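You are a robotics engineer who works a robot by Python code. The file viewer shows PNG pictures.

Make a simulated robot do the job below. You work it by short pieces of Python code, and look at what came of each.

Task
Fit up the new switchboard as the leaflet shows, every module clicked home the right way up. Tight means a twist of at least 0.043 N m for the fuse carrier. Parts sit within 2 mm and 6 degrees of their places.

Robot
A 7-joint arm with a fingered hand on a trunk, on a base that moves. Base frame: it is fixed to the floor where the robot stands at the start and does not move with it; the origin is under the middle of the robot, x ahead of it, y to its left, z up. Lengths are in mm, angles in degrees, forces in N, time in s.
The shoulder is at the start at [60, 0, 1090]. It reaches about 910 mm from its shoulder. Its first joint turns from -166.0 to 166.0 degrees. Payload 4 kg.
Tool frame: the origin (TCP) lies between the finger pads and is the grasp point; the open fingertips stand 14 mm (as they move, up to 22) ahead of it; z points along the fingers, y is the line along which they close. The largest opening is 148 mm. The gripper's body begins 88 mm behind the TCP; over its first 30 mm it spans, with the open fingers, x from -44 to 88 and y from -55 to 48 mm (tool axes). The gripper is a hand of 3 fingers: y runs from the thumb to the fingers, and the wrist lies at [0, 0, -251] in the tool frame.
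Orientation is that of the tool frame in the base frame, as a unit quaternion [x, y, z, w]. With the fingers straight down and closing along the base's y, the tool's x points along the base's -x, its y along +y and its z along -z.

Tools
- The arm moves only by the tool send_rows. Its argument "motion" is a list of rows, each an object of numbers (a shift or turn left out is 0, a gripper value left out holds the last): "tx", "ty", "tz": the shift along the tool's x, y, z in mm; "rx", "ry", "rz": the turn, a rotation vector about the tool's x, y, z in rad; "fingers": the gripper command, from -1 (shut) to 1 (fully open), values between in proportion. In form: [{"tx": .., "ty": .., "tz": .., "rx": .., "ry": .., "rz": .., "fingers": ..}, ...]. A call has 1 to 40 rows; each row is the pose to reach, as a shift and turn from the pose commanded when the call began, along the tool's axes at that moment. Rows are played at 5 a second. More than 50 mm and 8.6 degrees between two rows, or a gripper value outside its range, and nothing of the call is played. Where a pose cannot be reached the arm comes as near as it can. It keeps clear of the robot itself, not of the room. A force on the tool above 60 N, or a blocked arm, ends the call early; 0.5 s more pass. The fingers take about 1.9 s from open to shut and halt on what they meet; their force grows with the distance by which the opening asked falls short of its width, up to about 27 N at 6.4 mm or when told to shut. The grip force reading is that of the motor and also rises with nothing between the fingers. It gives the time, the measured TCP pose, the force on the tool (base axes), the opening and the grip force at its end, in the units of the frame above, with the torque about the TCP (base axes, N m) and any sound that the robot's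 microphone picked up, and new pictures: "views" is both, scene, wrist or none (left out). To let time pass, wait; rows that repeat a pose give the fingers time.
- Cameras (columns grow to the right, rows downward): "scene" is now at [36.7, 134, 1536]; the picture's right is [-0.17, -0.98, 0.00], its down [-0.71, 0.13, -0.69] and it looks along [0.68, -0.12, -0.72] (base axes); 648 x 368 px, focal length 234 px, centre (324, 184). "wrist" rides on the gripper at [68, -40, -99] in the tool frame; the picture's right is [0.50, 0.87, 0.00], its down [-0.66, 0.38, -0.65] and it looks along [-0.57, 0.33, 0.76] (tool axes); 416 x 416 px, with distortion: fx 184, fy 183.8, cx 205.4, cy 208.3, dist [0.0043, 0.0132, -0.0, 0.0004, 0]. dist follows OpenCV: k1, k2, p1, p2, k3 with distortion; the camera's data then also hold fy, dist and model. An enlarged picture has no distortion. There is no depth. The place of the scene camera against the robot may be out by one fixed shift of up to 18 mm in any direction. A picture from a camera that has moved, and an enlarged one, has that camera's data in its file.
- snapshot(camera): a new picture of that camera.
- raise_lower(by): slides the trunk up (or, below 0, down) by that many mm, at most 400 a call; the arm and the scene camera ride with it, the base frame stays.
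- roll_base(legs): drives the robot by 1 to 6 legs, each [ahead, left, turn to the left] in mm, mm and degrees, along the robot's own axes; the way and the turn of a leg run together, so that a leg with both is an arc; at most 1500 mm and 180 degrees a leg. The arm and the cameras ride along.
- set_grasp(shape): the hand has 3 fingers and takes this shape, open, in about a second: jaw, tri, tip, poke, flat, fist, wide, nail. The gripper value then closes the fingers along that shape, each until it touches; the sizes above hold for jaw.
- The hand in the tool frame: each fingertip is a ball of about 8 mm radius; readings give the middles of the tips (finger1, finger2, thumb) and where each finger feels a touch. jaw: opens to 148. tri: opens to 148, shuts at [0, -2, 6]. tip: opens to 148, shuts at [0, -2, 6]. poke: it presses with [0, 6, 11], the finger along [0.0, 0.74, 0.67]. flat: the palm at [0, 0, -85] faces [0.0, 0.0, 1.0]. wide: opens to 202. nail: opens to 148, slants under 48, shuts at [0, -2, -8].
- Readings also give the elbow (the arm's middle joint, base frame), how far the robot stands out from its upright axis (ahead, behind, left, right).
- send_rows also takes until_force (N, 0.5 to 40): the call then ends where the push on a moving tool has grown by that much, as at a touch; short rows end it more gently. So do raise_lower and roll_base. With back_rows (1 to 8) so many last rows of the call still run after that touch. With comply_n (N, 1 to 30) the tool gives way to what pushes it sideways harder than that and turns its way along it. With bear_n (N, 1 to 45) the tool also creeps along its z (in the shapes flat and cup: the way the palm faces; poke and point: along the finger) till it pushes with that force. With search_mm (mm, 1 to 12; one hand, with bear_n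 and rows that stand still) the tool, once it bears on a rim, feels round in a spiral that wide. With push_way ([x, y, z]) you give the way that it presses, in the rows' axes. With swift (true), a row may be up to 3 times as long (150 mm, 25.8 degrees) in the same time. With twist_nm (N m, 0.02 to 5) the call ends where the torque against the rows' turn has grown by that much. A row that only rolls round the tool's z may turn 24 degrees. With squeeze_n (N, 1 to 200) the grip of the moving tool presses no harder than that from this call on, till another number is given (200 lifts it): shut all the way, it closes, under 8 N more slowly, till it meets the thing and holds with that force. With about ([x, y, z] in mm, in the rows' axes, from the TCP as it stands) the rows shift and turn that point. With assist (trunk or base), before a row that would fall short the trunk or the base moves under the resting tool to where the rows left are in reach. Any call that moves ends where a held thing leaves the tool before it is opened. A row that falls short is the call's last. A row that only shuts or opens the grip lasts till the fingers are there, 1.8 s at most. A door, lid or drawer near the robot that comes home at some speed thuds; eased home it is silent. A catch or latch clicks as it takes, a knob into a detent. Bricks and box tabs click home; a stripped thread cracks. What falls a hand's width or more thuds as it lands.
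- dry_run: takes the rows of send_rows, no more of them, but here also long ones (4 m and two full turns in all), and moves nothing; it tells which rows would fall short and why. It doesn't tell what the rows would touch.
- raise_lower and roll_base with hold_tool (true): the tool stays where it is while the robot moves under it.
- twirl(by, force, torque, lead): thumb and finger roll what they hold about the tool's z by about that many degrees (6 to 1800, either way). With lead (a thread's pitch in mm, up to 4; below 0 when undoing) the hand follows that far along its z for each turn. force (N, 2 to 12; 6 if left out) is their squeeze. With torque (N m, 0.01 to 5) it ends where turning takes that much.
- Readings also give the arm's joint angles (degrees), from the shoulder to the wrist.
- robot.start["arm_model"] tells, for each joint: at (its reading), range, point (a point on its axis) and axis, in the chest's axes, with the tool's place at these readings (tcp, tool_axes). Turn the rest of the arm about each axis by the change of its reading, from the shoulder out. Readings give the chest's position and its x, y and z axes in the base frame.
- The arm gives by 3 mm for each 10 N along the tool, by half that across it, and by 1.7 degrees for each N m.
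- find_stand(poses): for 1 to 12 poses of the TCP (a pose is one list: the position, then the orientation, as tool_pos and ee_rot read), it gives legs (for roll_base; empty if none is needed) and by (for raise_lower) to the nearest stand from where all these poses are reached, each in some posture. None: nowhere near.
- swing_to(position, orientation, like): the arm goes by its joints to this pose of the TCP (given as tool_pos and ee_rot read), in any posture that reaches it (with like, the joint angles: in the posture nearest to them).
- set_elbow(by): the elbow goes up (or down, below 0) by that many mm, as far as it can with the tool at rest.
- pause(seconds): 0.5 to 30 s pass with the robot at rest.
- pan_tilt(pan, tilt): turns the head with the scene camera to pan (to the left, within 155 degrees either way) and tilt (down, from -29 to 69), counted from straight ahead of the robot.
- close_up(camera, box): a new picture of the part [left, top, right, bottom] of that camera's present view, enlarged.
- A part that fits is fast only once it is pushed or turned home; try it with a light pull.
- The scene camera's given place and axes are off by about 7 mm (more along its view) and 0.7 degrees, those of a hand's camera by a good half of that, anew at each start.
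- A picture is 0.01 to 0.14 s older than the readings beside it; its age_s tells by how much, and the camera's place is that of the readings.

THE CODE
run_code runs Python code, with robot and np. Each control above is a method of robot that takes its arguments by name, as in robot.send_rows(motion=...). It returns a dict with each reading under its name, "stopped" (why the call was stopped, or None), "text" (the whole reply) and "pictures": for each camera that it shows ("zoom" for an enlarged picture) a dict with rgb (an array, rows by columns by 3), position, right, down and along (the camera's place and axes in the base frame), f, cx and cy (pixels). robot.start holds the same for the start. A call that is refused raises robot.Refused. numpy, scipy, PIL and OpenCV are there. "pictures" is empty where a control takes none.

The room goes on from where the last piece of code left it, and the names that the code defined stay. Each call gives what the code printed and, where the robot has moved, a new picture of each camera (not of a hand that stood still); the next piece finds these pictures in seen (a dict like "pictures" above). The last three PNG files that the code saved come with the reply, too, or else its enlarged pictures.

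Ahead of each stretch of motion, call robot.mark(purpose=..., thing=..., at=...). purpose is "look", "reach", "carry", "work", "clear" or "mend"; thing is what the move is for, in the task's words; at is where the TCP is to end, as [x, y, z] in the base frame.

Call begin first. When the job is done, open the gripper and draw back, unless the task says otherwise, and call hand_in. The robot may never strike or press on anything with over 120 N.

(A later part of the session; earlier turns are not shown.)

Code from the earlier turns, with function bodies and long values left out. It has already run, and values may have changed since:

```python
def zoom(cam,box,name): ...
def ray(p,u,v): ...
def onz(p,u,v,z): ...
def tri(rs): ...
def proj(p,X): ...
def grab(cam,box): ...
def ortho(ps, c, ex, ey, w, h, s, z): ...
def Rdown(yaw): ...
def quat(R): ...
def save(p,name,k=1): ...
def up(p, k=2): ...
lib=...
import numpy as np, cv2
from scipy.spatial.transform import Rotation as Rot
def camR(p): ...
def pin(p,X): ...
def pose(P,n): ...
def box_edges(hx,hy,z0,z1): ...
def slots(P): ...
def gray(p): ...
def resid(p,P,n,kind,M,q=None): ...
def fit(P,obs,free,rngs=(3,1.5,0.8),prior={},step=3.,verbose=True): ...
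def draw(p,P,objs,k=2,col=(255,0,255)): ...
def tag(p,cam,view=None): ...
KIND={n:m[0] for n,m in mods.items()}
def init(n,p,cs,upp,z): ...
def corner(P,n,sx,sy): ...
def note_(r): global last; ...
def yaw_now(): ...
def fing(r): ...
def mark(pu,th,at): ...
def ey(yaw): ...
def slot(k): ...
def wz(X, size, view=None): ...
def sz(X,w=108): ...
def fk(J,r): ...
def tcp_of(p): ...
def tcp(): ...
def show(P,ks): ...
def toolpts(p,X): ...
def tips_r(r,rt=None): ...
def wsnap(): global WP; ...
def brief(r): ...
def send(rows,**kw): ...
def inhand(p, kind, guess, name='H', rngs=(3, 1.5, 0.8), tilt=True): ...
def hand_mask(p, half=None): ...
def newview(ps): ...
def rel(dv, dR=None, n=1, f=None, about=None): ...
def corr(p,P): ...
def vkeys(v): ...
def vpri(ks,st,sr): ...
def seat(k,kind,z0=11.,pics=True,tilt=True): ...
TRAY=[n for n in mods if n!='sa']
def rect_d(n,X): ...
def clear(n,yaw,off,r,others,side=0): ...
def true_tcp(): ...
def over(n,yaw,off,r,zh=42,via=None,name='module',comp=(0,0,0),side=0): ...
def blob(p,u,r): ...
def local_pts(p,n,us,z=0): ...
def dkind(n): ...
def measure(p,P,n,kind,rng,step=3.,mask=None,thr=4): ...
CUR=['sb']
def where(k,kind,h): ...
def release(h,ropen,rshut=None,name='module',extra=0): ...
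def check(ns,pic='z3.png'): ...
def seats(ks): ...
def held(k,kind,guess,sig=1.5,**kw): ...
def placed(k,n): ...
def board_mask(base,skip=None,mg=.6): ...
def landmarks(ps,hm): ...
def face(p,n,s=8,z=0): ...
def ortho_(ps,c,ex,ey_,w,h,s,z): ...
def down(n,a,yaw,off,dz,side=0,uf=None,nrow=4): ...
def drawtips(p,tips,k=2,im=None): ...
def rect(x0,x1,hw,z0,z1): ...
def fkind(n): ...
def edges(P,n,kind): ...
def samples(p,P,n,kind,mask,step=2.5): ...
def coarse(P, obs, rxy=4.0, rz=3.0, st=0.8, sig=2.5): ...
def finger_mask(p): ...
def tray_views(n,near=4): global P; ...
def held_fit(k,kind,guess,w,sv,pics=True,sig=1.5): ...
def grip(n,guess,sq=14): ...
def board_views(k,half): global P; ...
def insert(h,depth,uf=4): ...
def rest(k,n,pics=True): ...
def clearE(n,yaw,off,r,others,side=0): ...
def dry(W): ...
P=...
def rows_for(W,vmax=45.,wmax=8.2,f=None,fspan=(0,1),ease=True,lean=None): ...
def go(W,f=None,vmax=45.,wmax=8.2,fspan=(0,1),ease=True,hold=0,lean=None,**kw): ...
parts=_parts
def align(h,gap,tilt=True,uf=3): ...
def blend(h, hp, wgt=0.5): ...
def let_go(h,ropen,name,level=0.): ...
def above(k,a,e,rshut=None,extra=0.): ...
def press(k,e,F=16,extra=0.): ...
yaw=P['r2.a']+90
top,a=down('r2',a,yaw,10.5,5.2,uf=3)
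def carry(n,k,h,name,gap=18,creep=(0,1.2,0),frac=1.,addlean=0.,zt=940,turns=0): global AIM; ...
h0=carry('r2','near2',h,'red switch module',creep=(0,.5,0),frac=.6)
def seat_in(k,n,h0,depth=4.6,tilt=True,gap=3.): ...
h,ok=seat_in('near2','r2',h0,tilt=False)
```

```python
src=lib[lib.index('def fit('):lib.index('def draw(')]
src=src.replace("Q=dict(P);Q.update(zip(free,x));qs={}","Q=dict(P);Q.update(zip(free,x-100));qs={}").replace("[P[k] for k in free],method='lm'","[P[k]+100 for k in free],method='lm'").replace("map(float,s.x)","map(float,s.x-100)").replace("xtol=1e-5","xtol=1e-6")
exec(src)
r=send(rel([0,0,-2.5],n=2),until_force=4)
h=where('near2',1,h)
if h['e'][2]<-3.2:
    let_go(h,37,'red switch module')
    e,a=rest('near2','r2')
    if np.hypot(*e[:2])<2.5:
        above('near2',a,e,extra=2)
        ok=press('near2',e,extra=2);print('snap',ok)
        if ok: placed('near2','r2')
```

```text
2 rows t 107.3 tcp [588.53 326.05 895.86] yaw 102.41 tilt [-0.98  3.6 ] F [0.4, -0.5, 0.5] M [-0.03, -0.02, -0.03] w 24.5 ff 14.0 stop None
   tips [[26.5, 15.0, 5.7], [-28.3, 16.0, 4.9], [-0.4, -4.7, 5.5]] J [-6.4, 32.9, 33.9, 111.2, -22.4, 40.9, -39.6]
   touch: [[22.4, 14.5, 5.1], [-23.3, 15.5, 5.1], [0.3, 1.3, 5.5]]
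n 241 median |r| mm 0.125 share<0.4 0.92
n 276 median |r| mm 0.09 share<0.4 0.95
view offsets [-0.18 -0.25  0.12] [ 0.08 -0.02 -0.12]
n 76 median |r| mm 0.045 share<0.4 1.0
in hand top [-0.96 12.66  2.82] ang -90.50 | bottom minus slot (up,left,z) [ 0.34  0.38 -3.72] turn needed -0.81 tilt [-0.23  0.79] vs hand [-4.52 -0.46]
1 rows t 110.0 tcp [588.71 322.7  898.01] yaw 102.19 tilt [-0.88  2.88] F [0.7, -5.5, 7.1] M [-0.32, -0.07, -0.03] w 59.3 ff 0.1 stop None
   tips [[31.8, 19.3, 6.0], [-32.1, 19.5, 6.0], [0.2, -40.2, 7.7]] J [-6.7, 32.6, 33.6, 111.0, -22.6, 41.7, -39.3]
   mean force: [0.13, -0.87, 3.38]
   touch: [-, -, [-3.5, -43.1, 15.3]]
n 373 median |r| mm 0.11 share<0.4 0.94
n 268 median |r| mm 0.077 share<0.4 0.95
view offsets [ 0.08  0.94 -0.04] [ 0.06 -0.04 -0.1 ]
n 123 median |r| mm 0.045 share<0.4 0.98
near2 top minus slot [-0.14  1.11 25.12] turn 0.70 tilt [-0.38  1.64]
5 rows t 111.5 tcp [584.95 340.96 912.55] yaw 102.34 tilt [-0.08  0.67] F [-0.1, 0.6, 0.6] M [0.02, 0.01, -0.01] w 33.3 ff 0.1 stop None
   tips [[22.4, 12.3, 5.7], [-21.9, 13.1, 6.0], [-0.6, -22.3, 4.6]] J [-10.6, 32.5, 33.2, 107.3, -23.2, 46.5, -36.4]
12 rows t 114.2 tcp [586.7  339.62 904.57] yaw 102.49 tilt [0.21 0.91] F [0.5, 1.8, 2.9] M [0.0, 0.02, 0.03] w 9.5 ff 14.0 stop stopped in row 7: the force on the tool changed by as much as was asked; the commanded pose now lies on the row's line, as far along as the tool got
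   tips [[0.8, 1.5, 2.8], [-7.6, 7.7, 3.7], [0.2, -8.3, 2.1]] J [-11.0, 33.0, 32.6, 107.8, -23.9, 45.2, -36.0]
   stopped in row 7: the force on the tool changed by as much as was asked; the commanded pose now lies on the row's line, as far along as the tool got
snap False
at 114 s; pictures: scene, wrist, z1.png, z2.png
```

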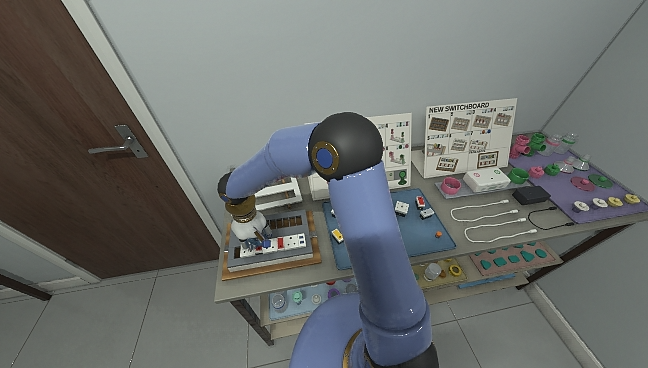

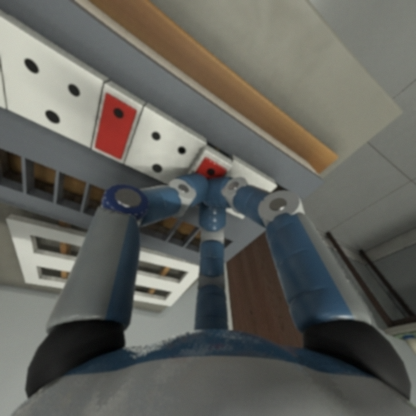

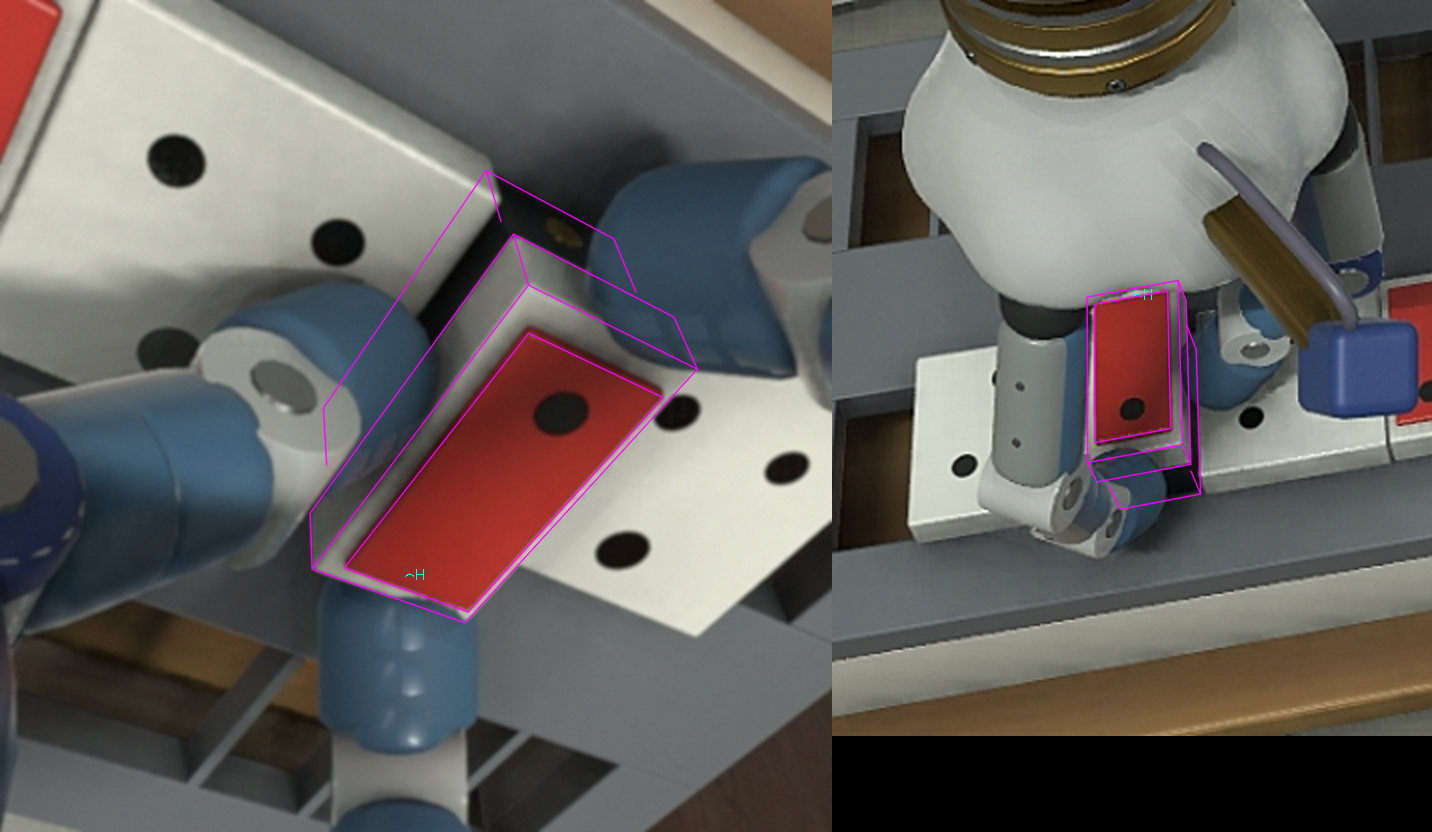

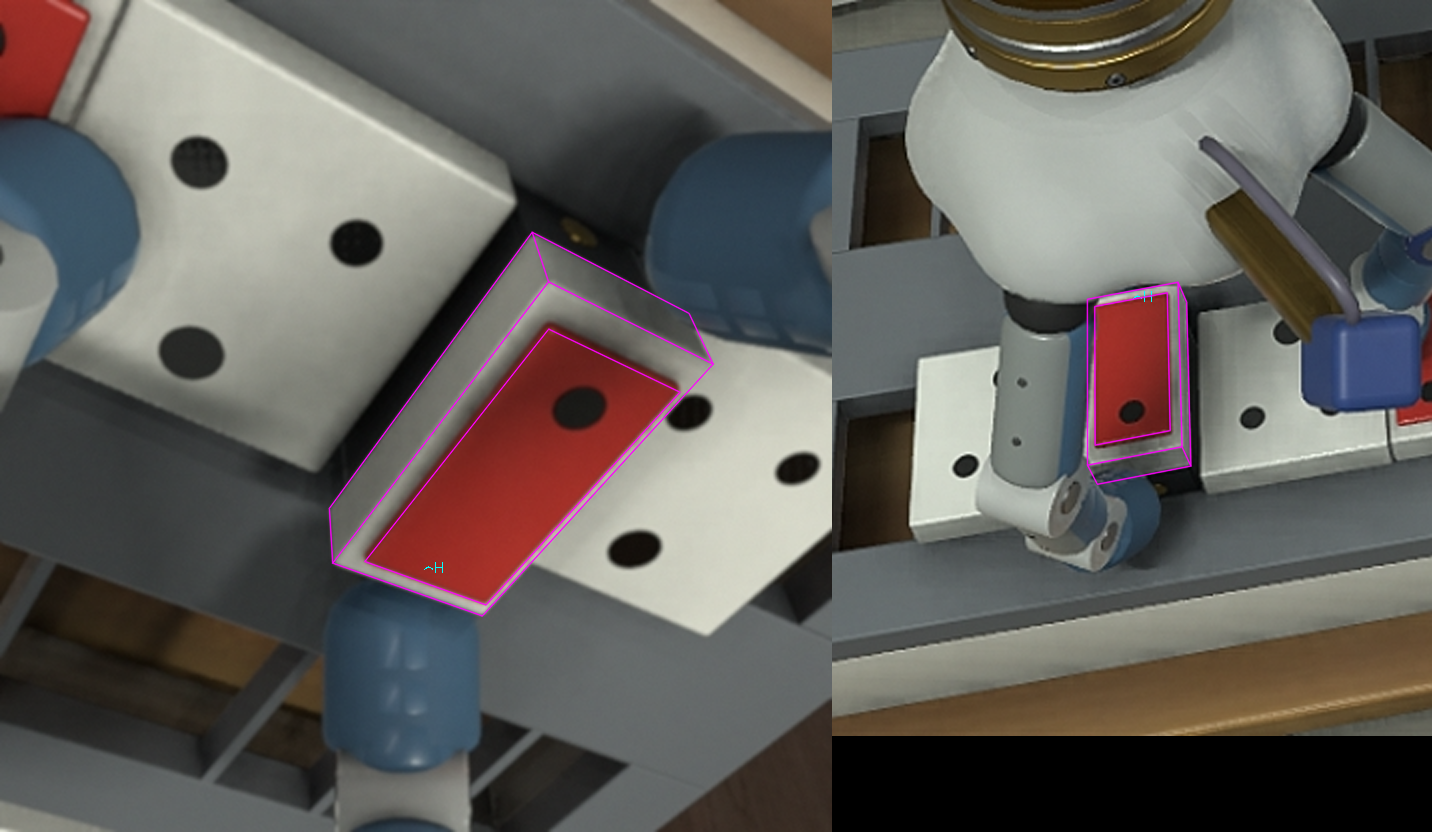

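```python
e,a=rest('near2','r2')
print(a-slot('near2'))
save(wz(slot('near2')+[0,0,15],90),'z1.png',2);save(sz(slot('near2')+[0,0,20],60),'z3.png',2)
```

```text
n 286 median |r| mm 0.106 share<0.4 0.95
n 320 median |r| mm 0.083 share<0.4 0.95
view offsets [-0.63  1.43  0.93] [ 0.    0.06 -0.02]
n 8 median |r| mm 0.116 share<0.4 0.88
near2 top minus slot [-0.    0.01 15.4 ] turn 2.66 tilt [-0.01  0.21]
[-0.38  3.32 36.8 ]
at 114 s; pictures: z2.png, z1.png, z3.png
```

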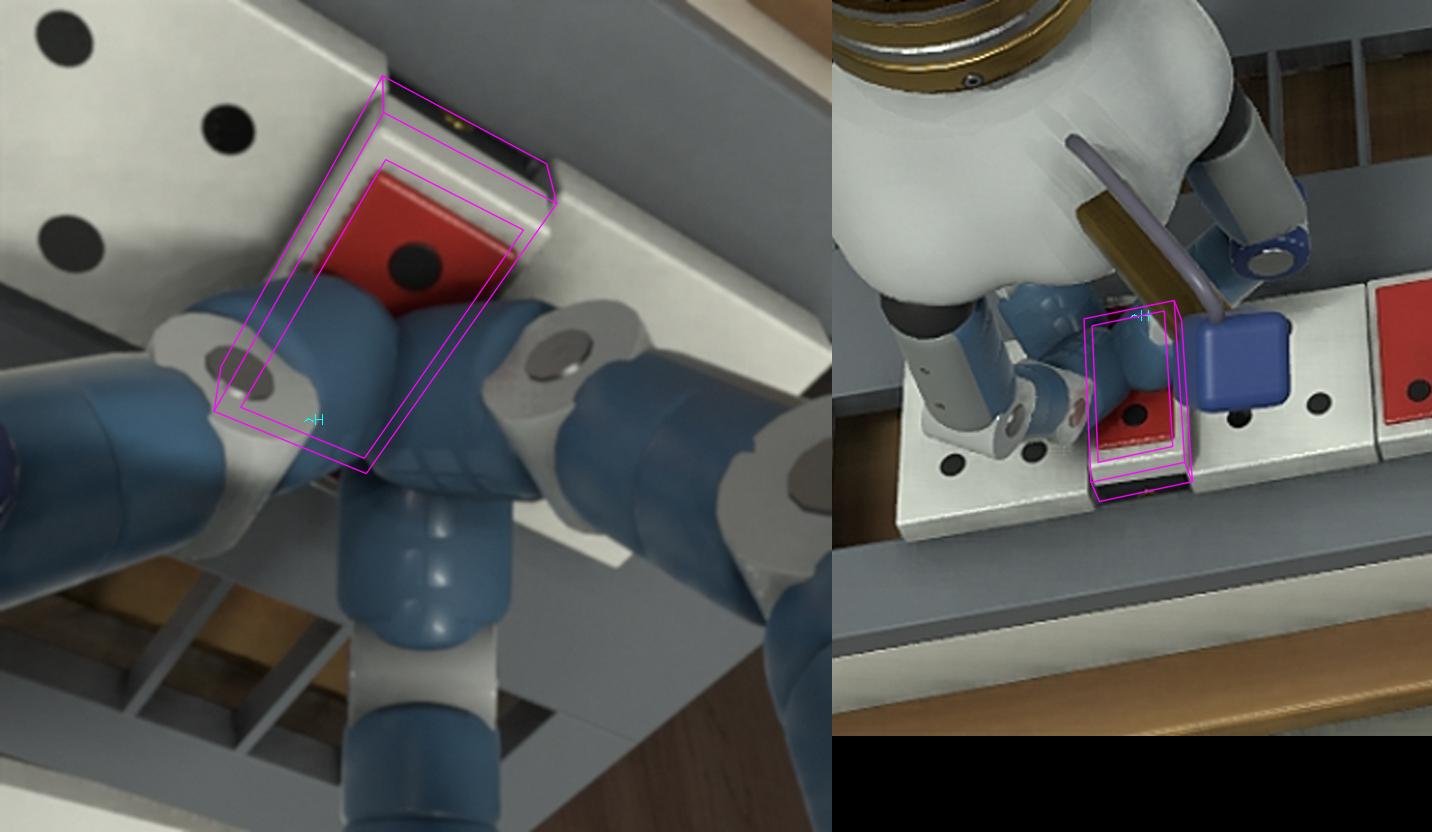

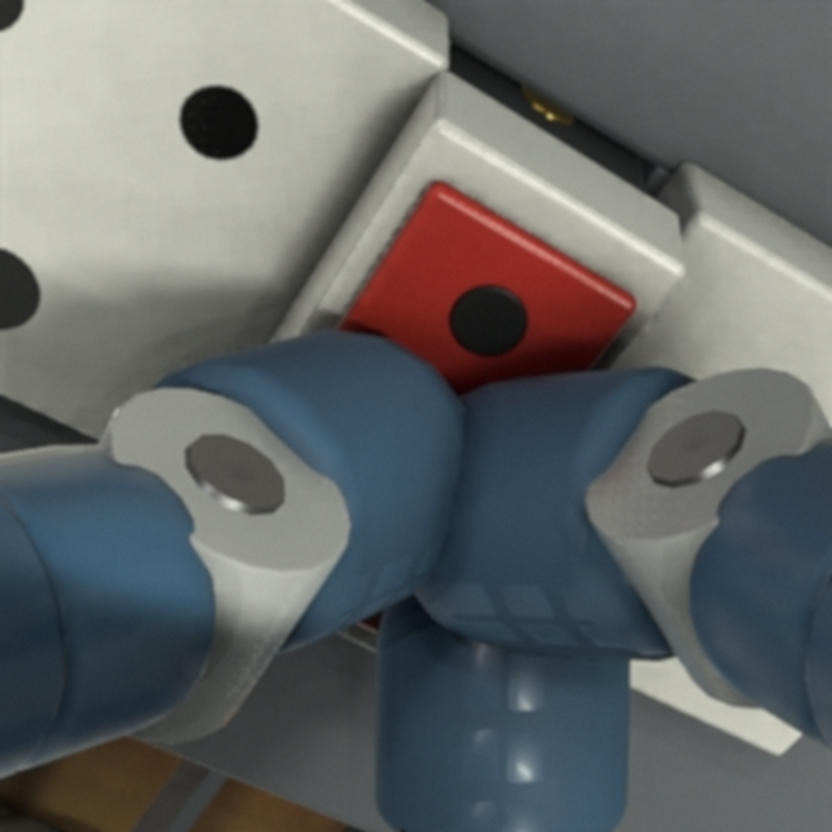

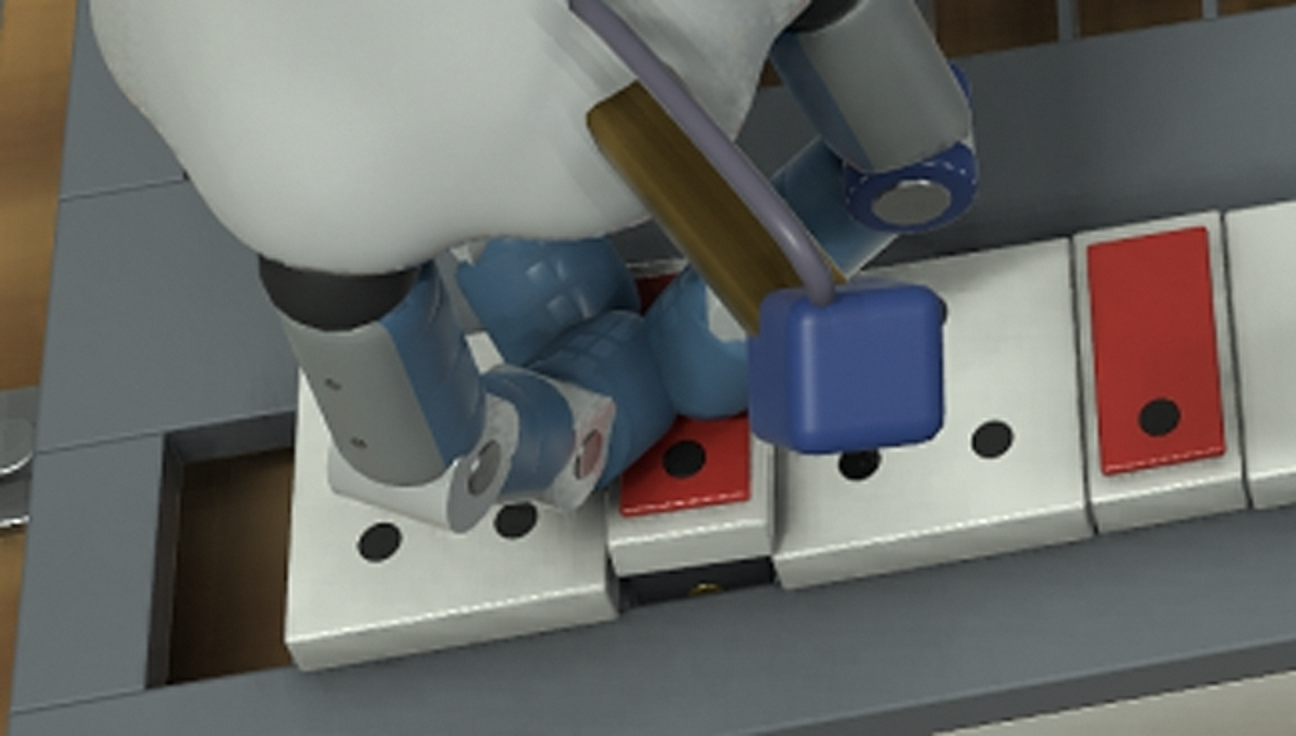

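```python
ws,sv=board_views('near2',None);s=slot('near2');RF=pose(P,'F')[1]
wq=wz(s+[0,0,15],90);wq['view']=ws[0]['view'];wq['tcp']=tcp();wq['tips']=last['fingertips']
Q=dict(P);Q.update({'H.x':s[0],'H.y':s[1],'H.z':s[2]+20.5,'H.a':P['F.a'],'H.rx':0.,'H.ry':0.})
near_end=lambda X,q:(RF.T@(X-s))[0]<-9
ob=sum([parts(p,'H','r2',near_end) for p in(wq,sv)],[])
d=coarse(Q,ob,2.,2.,.4);print(d)
for kk,x in zip(('H.x','H.y','H.z'),d): Q[kk]+=x
Q=fit(Q,ob,['H.x','H.y','H.z','H.a','H.rx','H.ry'],rngs=(.9,.6),step=1.5,prior={'H.rx':(0,3),'H.ry':(0,1.),'H.a':(P['F.a'],1)})
o,Rm=pose(Q,'H');print('top',RF.T@(o-s),'cap bottom',RF.T@(o-Rm[:,2]*10-s),'turn',Q['H.a']-P['F.a'],'tilt',np.degrees((RF.T@Rm)[:2,2]))
save(draw(wq,Q,[('H',1),('H','fr'),('psa',2),('psb',2)]),'z1.png')
```

```text
n 286 median |r| mm 0.102 share<0.4 0.95
n 321 median |r| mm 0.083 share<0.4 0.95
view offsets [-0.63  1.43  0.93] [ 0.    0.06 -0.02]
[ 1.2 -0.8 -1. ]
n 59 median |r| mm 0.05 share<0.4 0.92
top [ 0.31 -1.78 20.98] cap bottom [ 0.28 -1.13 11.01] turn 0.13031669492563225 tilt [ 0.17 -3.76]
at 114 s; pictures: z1.png
```

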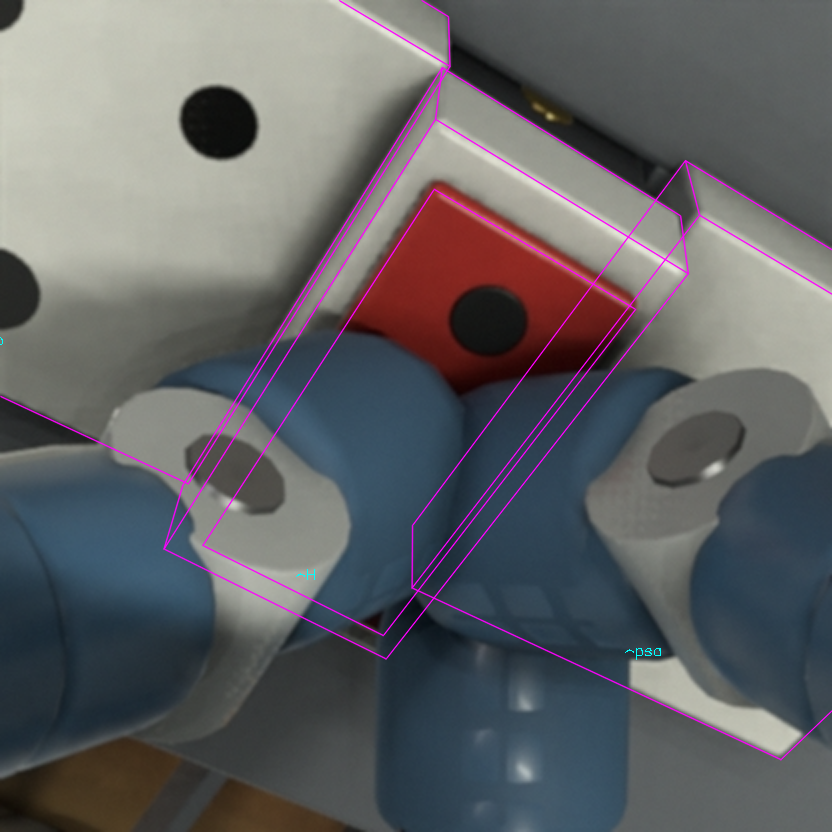

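```python
mark('mend','red switch module',s+[0,0,31])
L=RF[:,1]
r=send([rel(L*u+[0,0,-z])[0] for u,z in[(1,0),(2,0),(2,1.5),(2,3.5),(2,6)]],until_force=10)
def look_end(k,n,z0):
    ws,sv=board_views(k,None);s=slot(k)
    wq=wz(s+[0,0,15],90);wq['view']=ws[0]['view'];wq['tcp']=tcp();wq['tips']=last['fingertips']
    Q=dict(P);Q.update({'H.x':s[0],'H.y':s[1],'H.z':s[2]+z0,'H.a':P['F.a'],'H.rx':0.,'H.ry':0.})
    ob=sum([parts(p,'H',n,lambda X,q,m=finger_mask(p):abs((RF.T@(X-s))[0])>9 and m(X,q)) for p in(wq,sv)],[])
    d=coarse(Q,ob,1.6,5.,.4,sig=10)
    for kk,x in zip(('H.x','H.y','H.z'),d): Q[kk]+=x
    Q=fit(Q,ob,['H.x','H.y','H.z','H.a','H.rx','H.ry'],rngs=(.9,.6),step=1.5,prior={'H.rx':(0,3),'H.ry':(0,1.),'H.a':(P['F.a'],1),'H.x':(s[0],.5)})
    o,Rm=pose(Q,'H');print('top',RF.T@(o-s),'turn',Q['H.a']-P['F.a'],'tilt',np.degrees((RF.T@Rm)[:2,2]))
    save(draw(wq,Q,[('H',1)]),'z1.png');save(sz(s+[0,0,20],60),'z3.png',2)
    return RF.T@(o-s),tcp()[0]+[P[f"{ws[0]['view']}.t{i}"] for i in range(3)]
e,a=look_end('near2','r2',17);print(RF.T@(a-s))
```

```text
5 rows t 116.1 tcp [586.32 340.38 902.35] yaw 102.51 tilt [0.23 0.76] F [-0.7, -0.5, 2.2] M [0.0, -0.01, 0.01] w 1.1 ff 14.0 stop stopped in row 5: the force on the tool changed by as much as was asked; the commanded pose now lies on the row's line, as far along as the tool got
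   tips [[1.9, 4.7, 5.1], [-9.4, 2.8, 3.6], [0.0, -6.0, 5.2]] J [-11.3, 33.3, 32.4, 107.9, -24.1, 44.9, -35.6]
   stopped in row 5: the force on the tool changed by as much as was asked; the commanded pose now lies on the row's line, as far along as the tool got
n 298 median |r| mm 0.111 share<0.4 0.92
n 322 median |r| mm 0.086 share<0.4 0.92
view offsets [-1.59  0.83  0.54] [ 0.   -0.   -0.03]
n 45 median |r| mm 0.051 share<0.4 0.98
top [-0.63 -0.07 16.26] turn -1.024406976333701 tilt [0.41 3.45]
[-1.02  3.75 34.19]
at 116 s; pictures: scene, wrist, z1.png, z3.png
```

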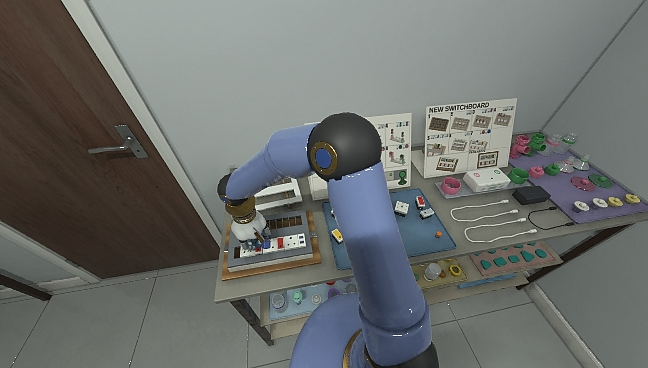

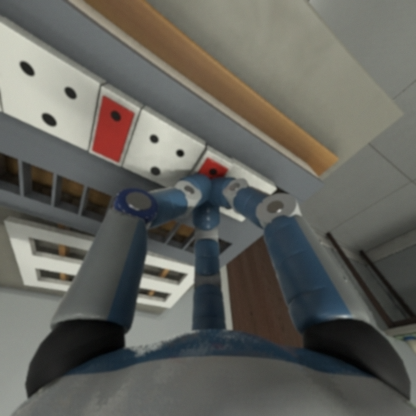

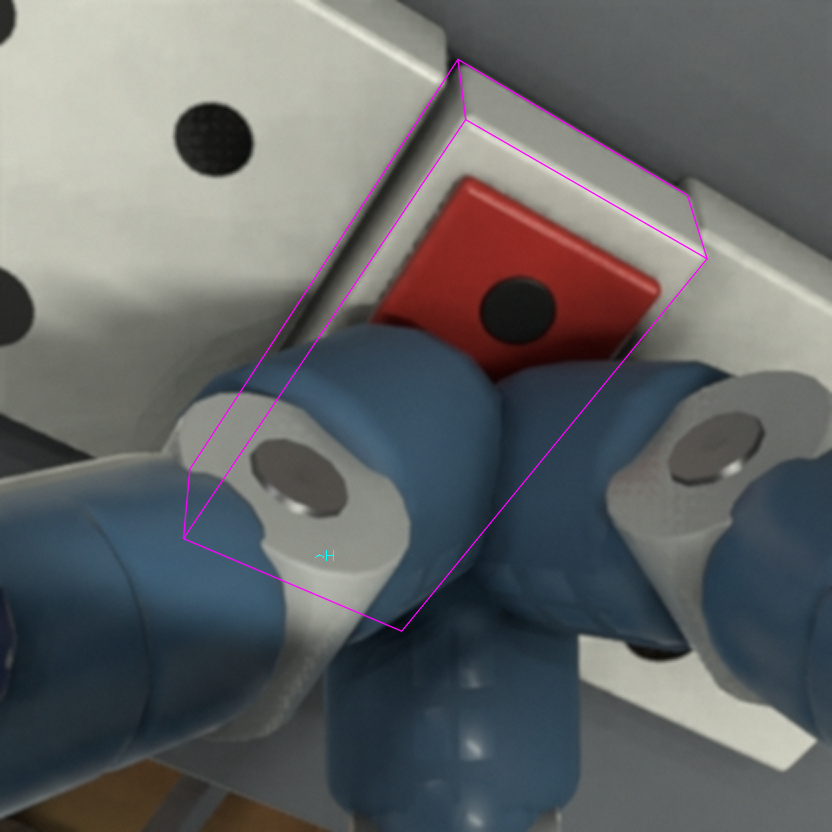

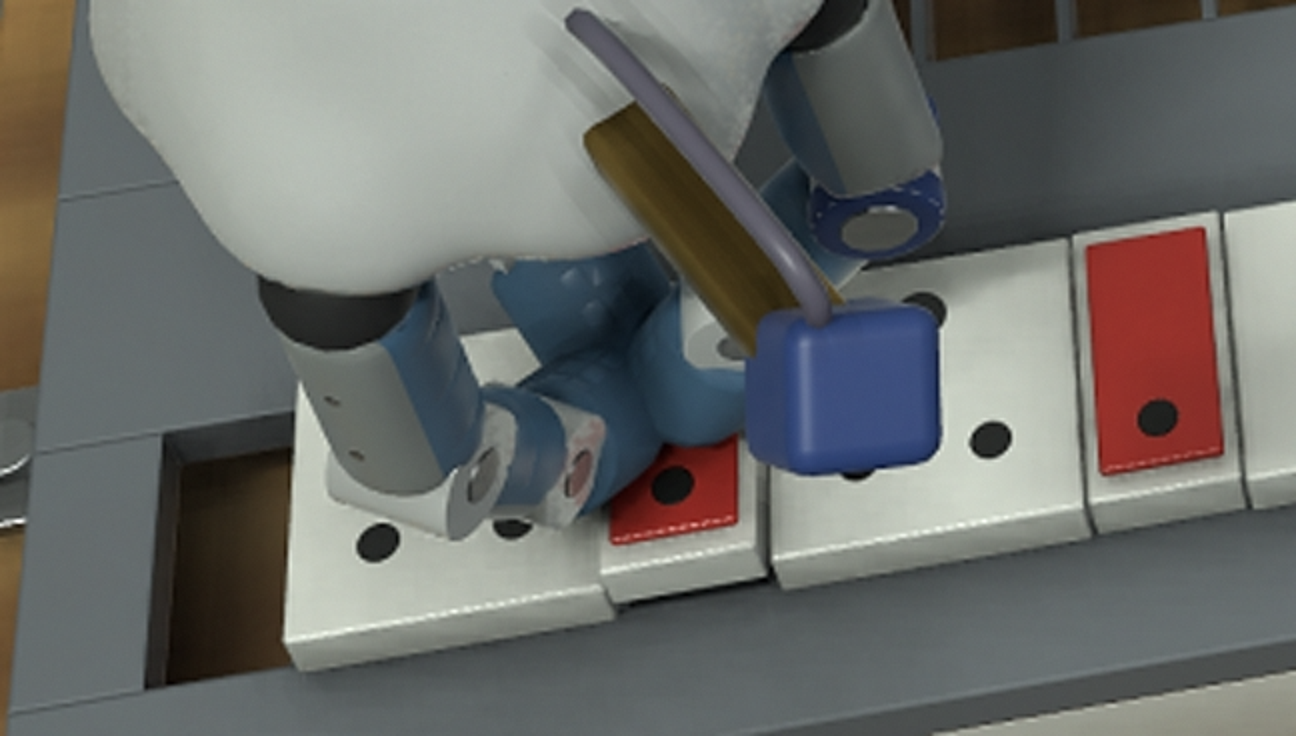

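```python
mark('work','red switch module',s+[0,0,29])
d=s-a;d[2]=0
rows=[rel(d*u+[0,0,z])[0] for u,z in[(0,3.5),(.6,4),(1,3.5),(1,0),(1,-3),(1,-5.5),(1,-7.5),(1,-9.5),(1,-11.5),(1,-13.5),(1,-15.5)]]
r=send(rows,until_force=16)
e,a=look_end('near2','r2',12)
if 'snap' in r['text']: placed('near2','r2')
```

```text
11 rows t 118.8 tcp [587.41 337.9  896.84] yaw 102.50 tilt [0.16 0.72] F [0.1, 0.7, 2.2] M [-0.03, -0.01, 0.01] w 1.1 ff 14.0 stop stopped in row 11: the force on the tool changed by as much as was asked; the commanded pose now lies on the row's line, as far along as the tool got
   tips [[0.9, 5.0, 5.2], [-8.8, 2.6, 3.4], [0.0, -6.0, 5.2]] J [-11.2, 33.8, 31.9, 108.3, -24.5, 44.1, -35.7]
   heard: snap
   stopped in row 11: the force on the tool changed by as much as was asked; the commanded pose now lies on the row's line, as far along as the tool got
n 264 median |r| mm 0.114 share<0.4 0.92
n 310 median |r| mm 0.089 share<0.4 0.94
view offsets [-0.94  0.62  0.27] [-0.02 -0.04 -0.05]
n 47 median |r| mm 0.043 share<0.4 0.98
top [-0.48 -0.42 11.  ] turn -0.7309889862335197 tilt [0.25 1.15]
at 119 s; pictures: scene, wrist, z1.png, z3.png
```

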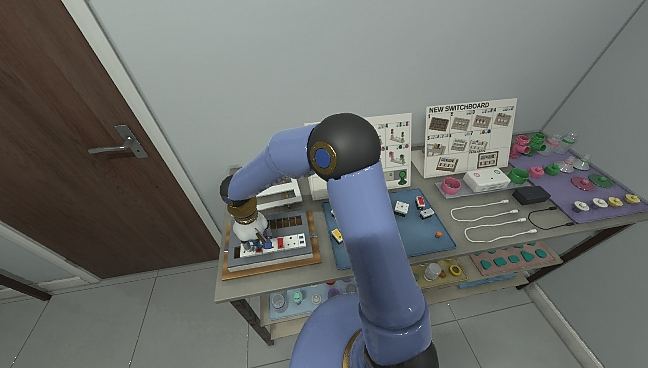

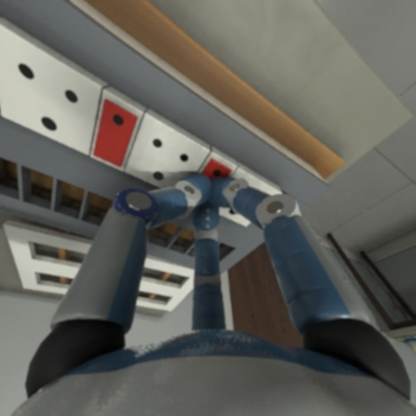

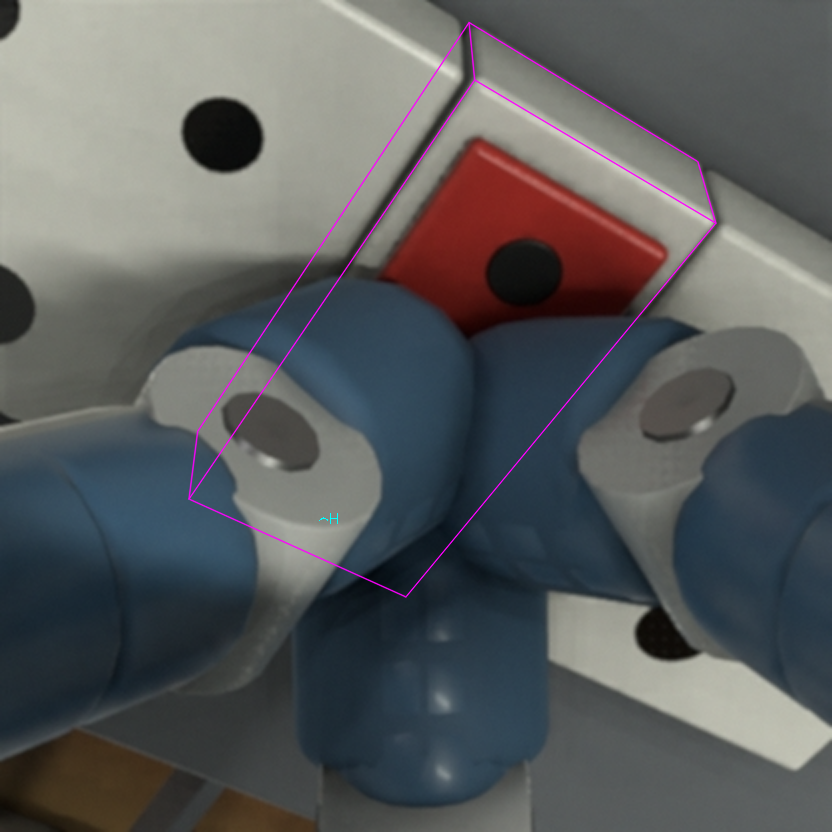

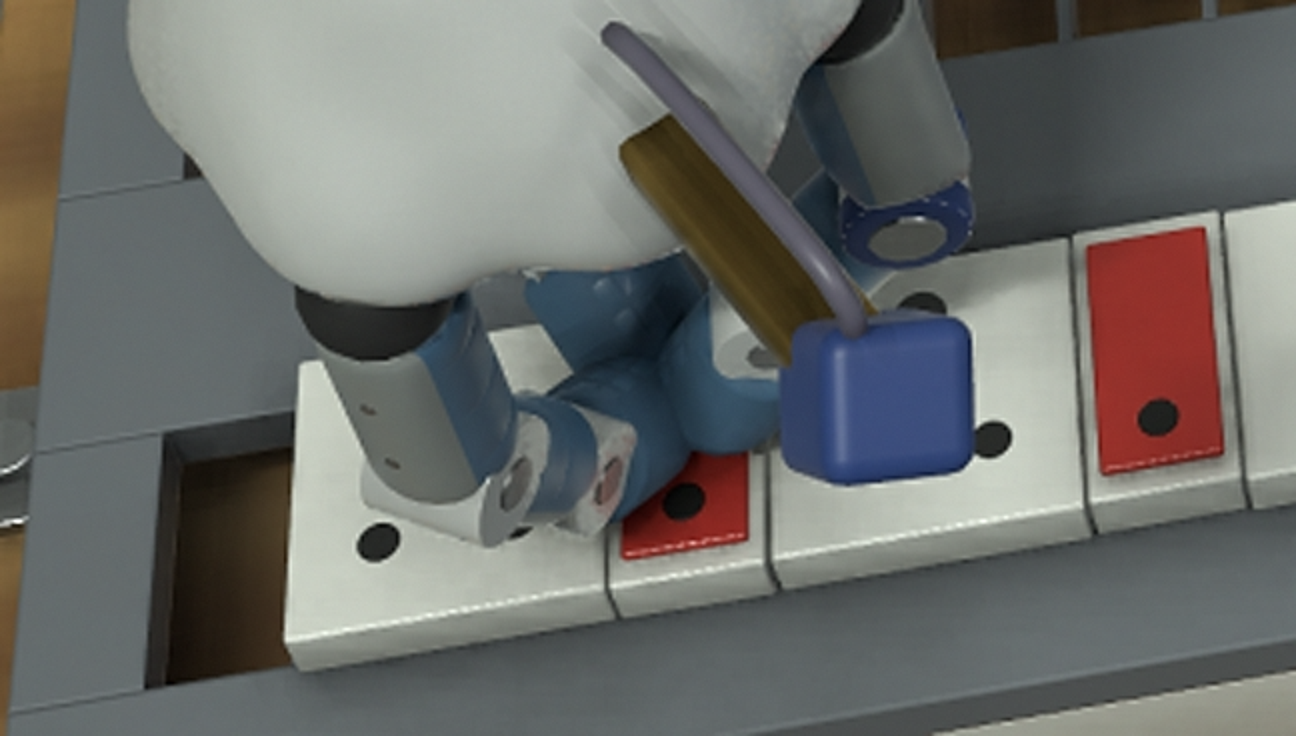

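```python
check(['r3'],pic=None)
CUR[0]='r3';yaw=P['r3.a']%360
o=pose(P,'r3')[0]
dry([[650,200,930,120],[o[0]+8,o[1],884,yaw],[o[0]+8,o[1],858,yaw]])
```

```text
r3 edge points on the outline 45 of 45
every row is in reach
fingertips at the last pose, as now bent (base frame): [[799.0, -241.0, 853.0], [802.0, -231.0, 855.0], [810.0, -240.0, 853.0]]
at 119 s; pictures: scene, wrist, 516_zoom.png
```

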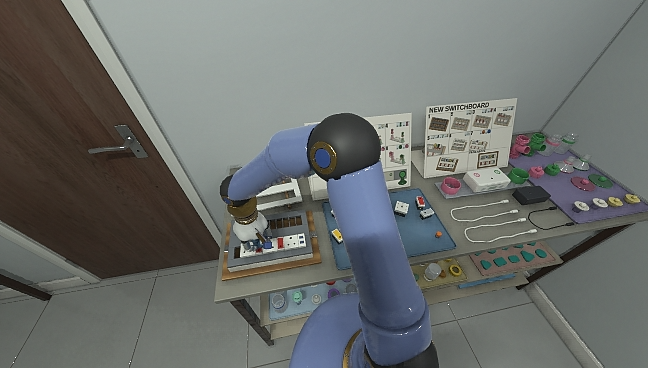

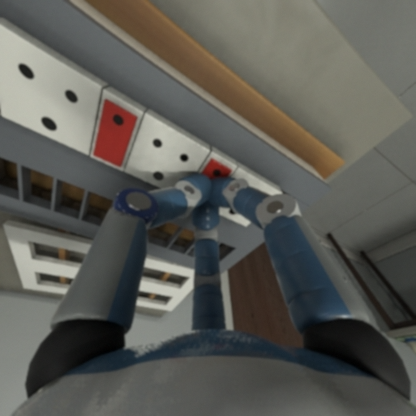

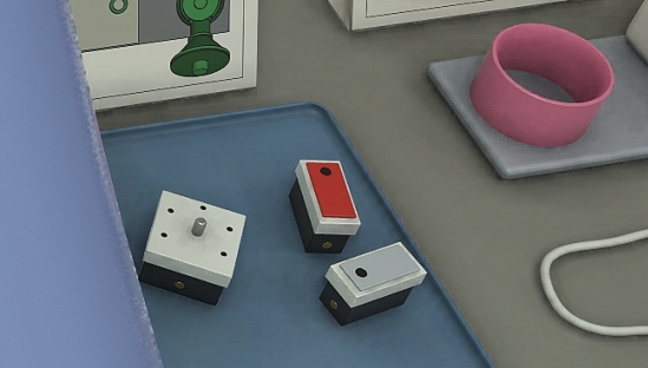

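```python
a=over('r3',yaw,8,27.5,zh=28,name='red switch module')
```

```text
17 rows t 122.6 tcp [ 803.01 -242.52  882.8 ] yaw 178.17 tilt [-0.22 -0.2 ] F [0.7, 0.3, -0.6] M [0.01, 0.0, 0.0] w 38.3 ff 0.1 stop None
   tips [[23.8, 14.2, 5.9], [-23.7, 14.8, 6.1], [0.1, -27.5, 6.6]] J [67.4, 70.2, 66.9, 69.8, -62.9, 77.0, -172.9]
n 150 median |r| mm 0.107 share<0.4 0.78
view offset [ 3.34  0.94 -1.  ] module moved [ 0.08 -0.09  0.05]
tcp minus aim [ 0.69 -2.29 -0.78]
at 123 s; pictures: scene, wrist, z1.png
```

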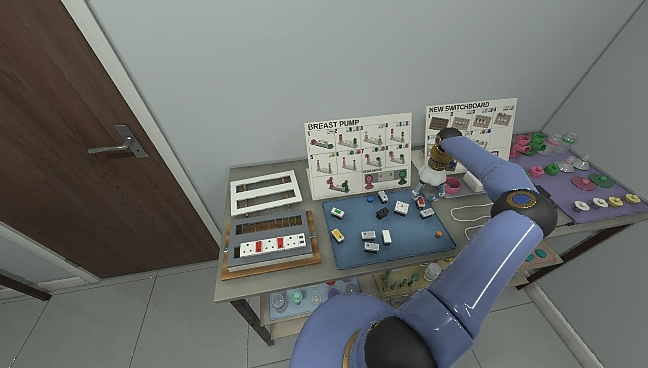

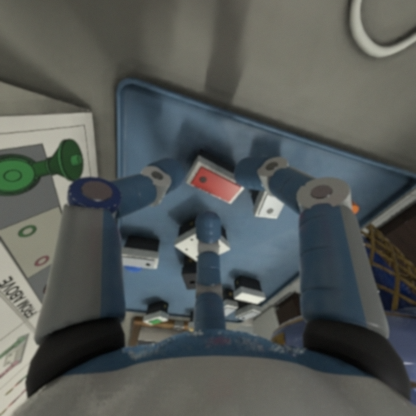

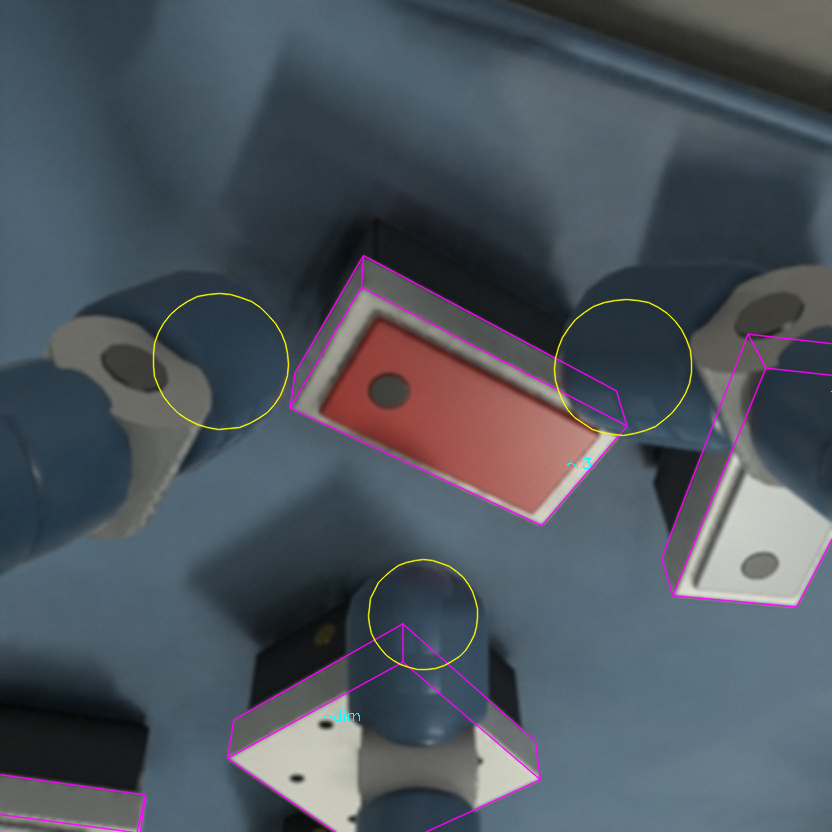

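```python
print(last['elbow'])
p=seats(['near2','near4']);CUR[0]='r3'
top,a=down('r3',a,yaw,8,5.,uf=3);print(last['elbow'])
if last['stopped'] is None and abs(top[0])<3 and abs(top[2]-5)<1.8:
    h=grip('r3',(0,top[1]+.5,top[2]-.8,0))
    if abs(h['top'][2]-4)<2.5:
        h0=carry('r3','near0',h,'red switch module',addlean=1.)
```

```text
[485.8, -238.0, 1189.1]
near2 r2 top [ 0.   -0.01  9.97] turn -1.10
near4 r1 top [ 0.    0.   11.15] turn 1.13
4 rows t 123.9 tcp [ 804.59 -236.77  861.  ] yaw 178.16 tilt [-0.13  0.17] F [0.7, -0.7, -0.1] M [-0.02, 0.01, 0.01] w 38.3 ff 0.0 stop None
   tips [[23.8, 14.2, 5.9], [-23.7, 14.8, 6.1], [0.1, -27.5, 6.6]] J [67.8, 72.6, 67.3, 71.1, -65.2, 75.5, -171.4]
n 142 median |r| mm 0.115 share<0.4 0.9
view offset [ 1.05  0.17 -0.84] module moved [ 0.02  0.01 -0.04]
module top in tool [2.8  7.78 5.58] yaw err -0.07
[485.6, -243.2, 1176.3]
1 rows t 125.0 tcp [ 804.51 -236.96  861.09] yaw 178.15 tilt [-0.13  0.17] F [0.4, 0.3, -0.6] M [0.02, 0.0, -0.01] w 21.7 ff 13.8 stop None
   tips [[17.2, 8.9, 6.0], [-15.7, 9.0, 4.7], [0.2, -16.5, 5.4]] J [67.8, 72.6, 67.3, 71.2, -65.2, 75.5, -171.4]
   mean force: [0.33, -0.11, 0.17]
   touch: [[11.2, 8.5, 5.8], [-11.4, 9.9, 5.6], [-0.1, -10.6, 5.2]]
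n 61 median |r| mm 0.05 share<0.4 0.87
in hand top [ 0.29 10.91  4.22] ang -2.54 | bottom minus slot (up,left,z) [  92.42 -638.33  -40.81] turn needed -164.51 tilt [0.31 1.6 ] vs hand [1.8  0.26]
lean [-1.18 -0.9   0.  ] yaw 178.1485302225781 -> 13.641797371615063
23 rows t 130.1 tcp [557.49 399.87 914.66] yaw 13.49 tilt [ 1.6  -0.89] F [0.2, -0.1, -0.7] M [0.0, 0.03, 0.0] w 21.7 ff 9.8 stop None
   tips [[16.7, 9.4, 6.2], [-15.2, 9.2, 4.5], [0.7, -16.4, 5.2]] J [-15.0, 39.0, 41.3, 100.4, -33.6, 53.3, 67.5]
   touch: [[10.4, 9.0, 6.2], [-10.8, 9.8, 4.6], [-0.3, -9.7, 5.0]]
n 109 median |r| mm 0.169 share<0.4 0.83
n 301 median |r| mm 0.102 share<0.4 0.96
view offsets [-0.54  0.69  0.15] [-0.04  0.14  0.  ]
n 88 median |r| mm 0.066 share<0.4 0.97
in hand top [-0.24 12.78  4.63] ang -1.72 | bottom minus slot (up,left,z) [-4.   -0.37 12.77] turn needed -0.67 tilt [0.08 0.71] vs hand [0.47 1.49]
tcp minus aim [-4.3   0.21 -4.88]
at 130 s; pictures: scene, wrist, z2.png, z1.png
```

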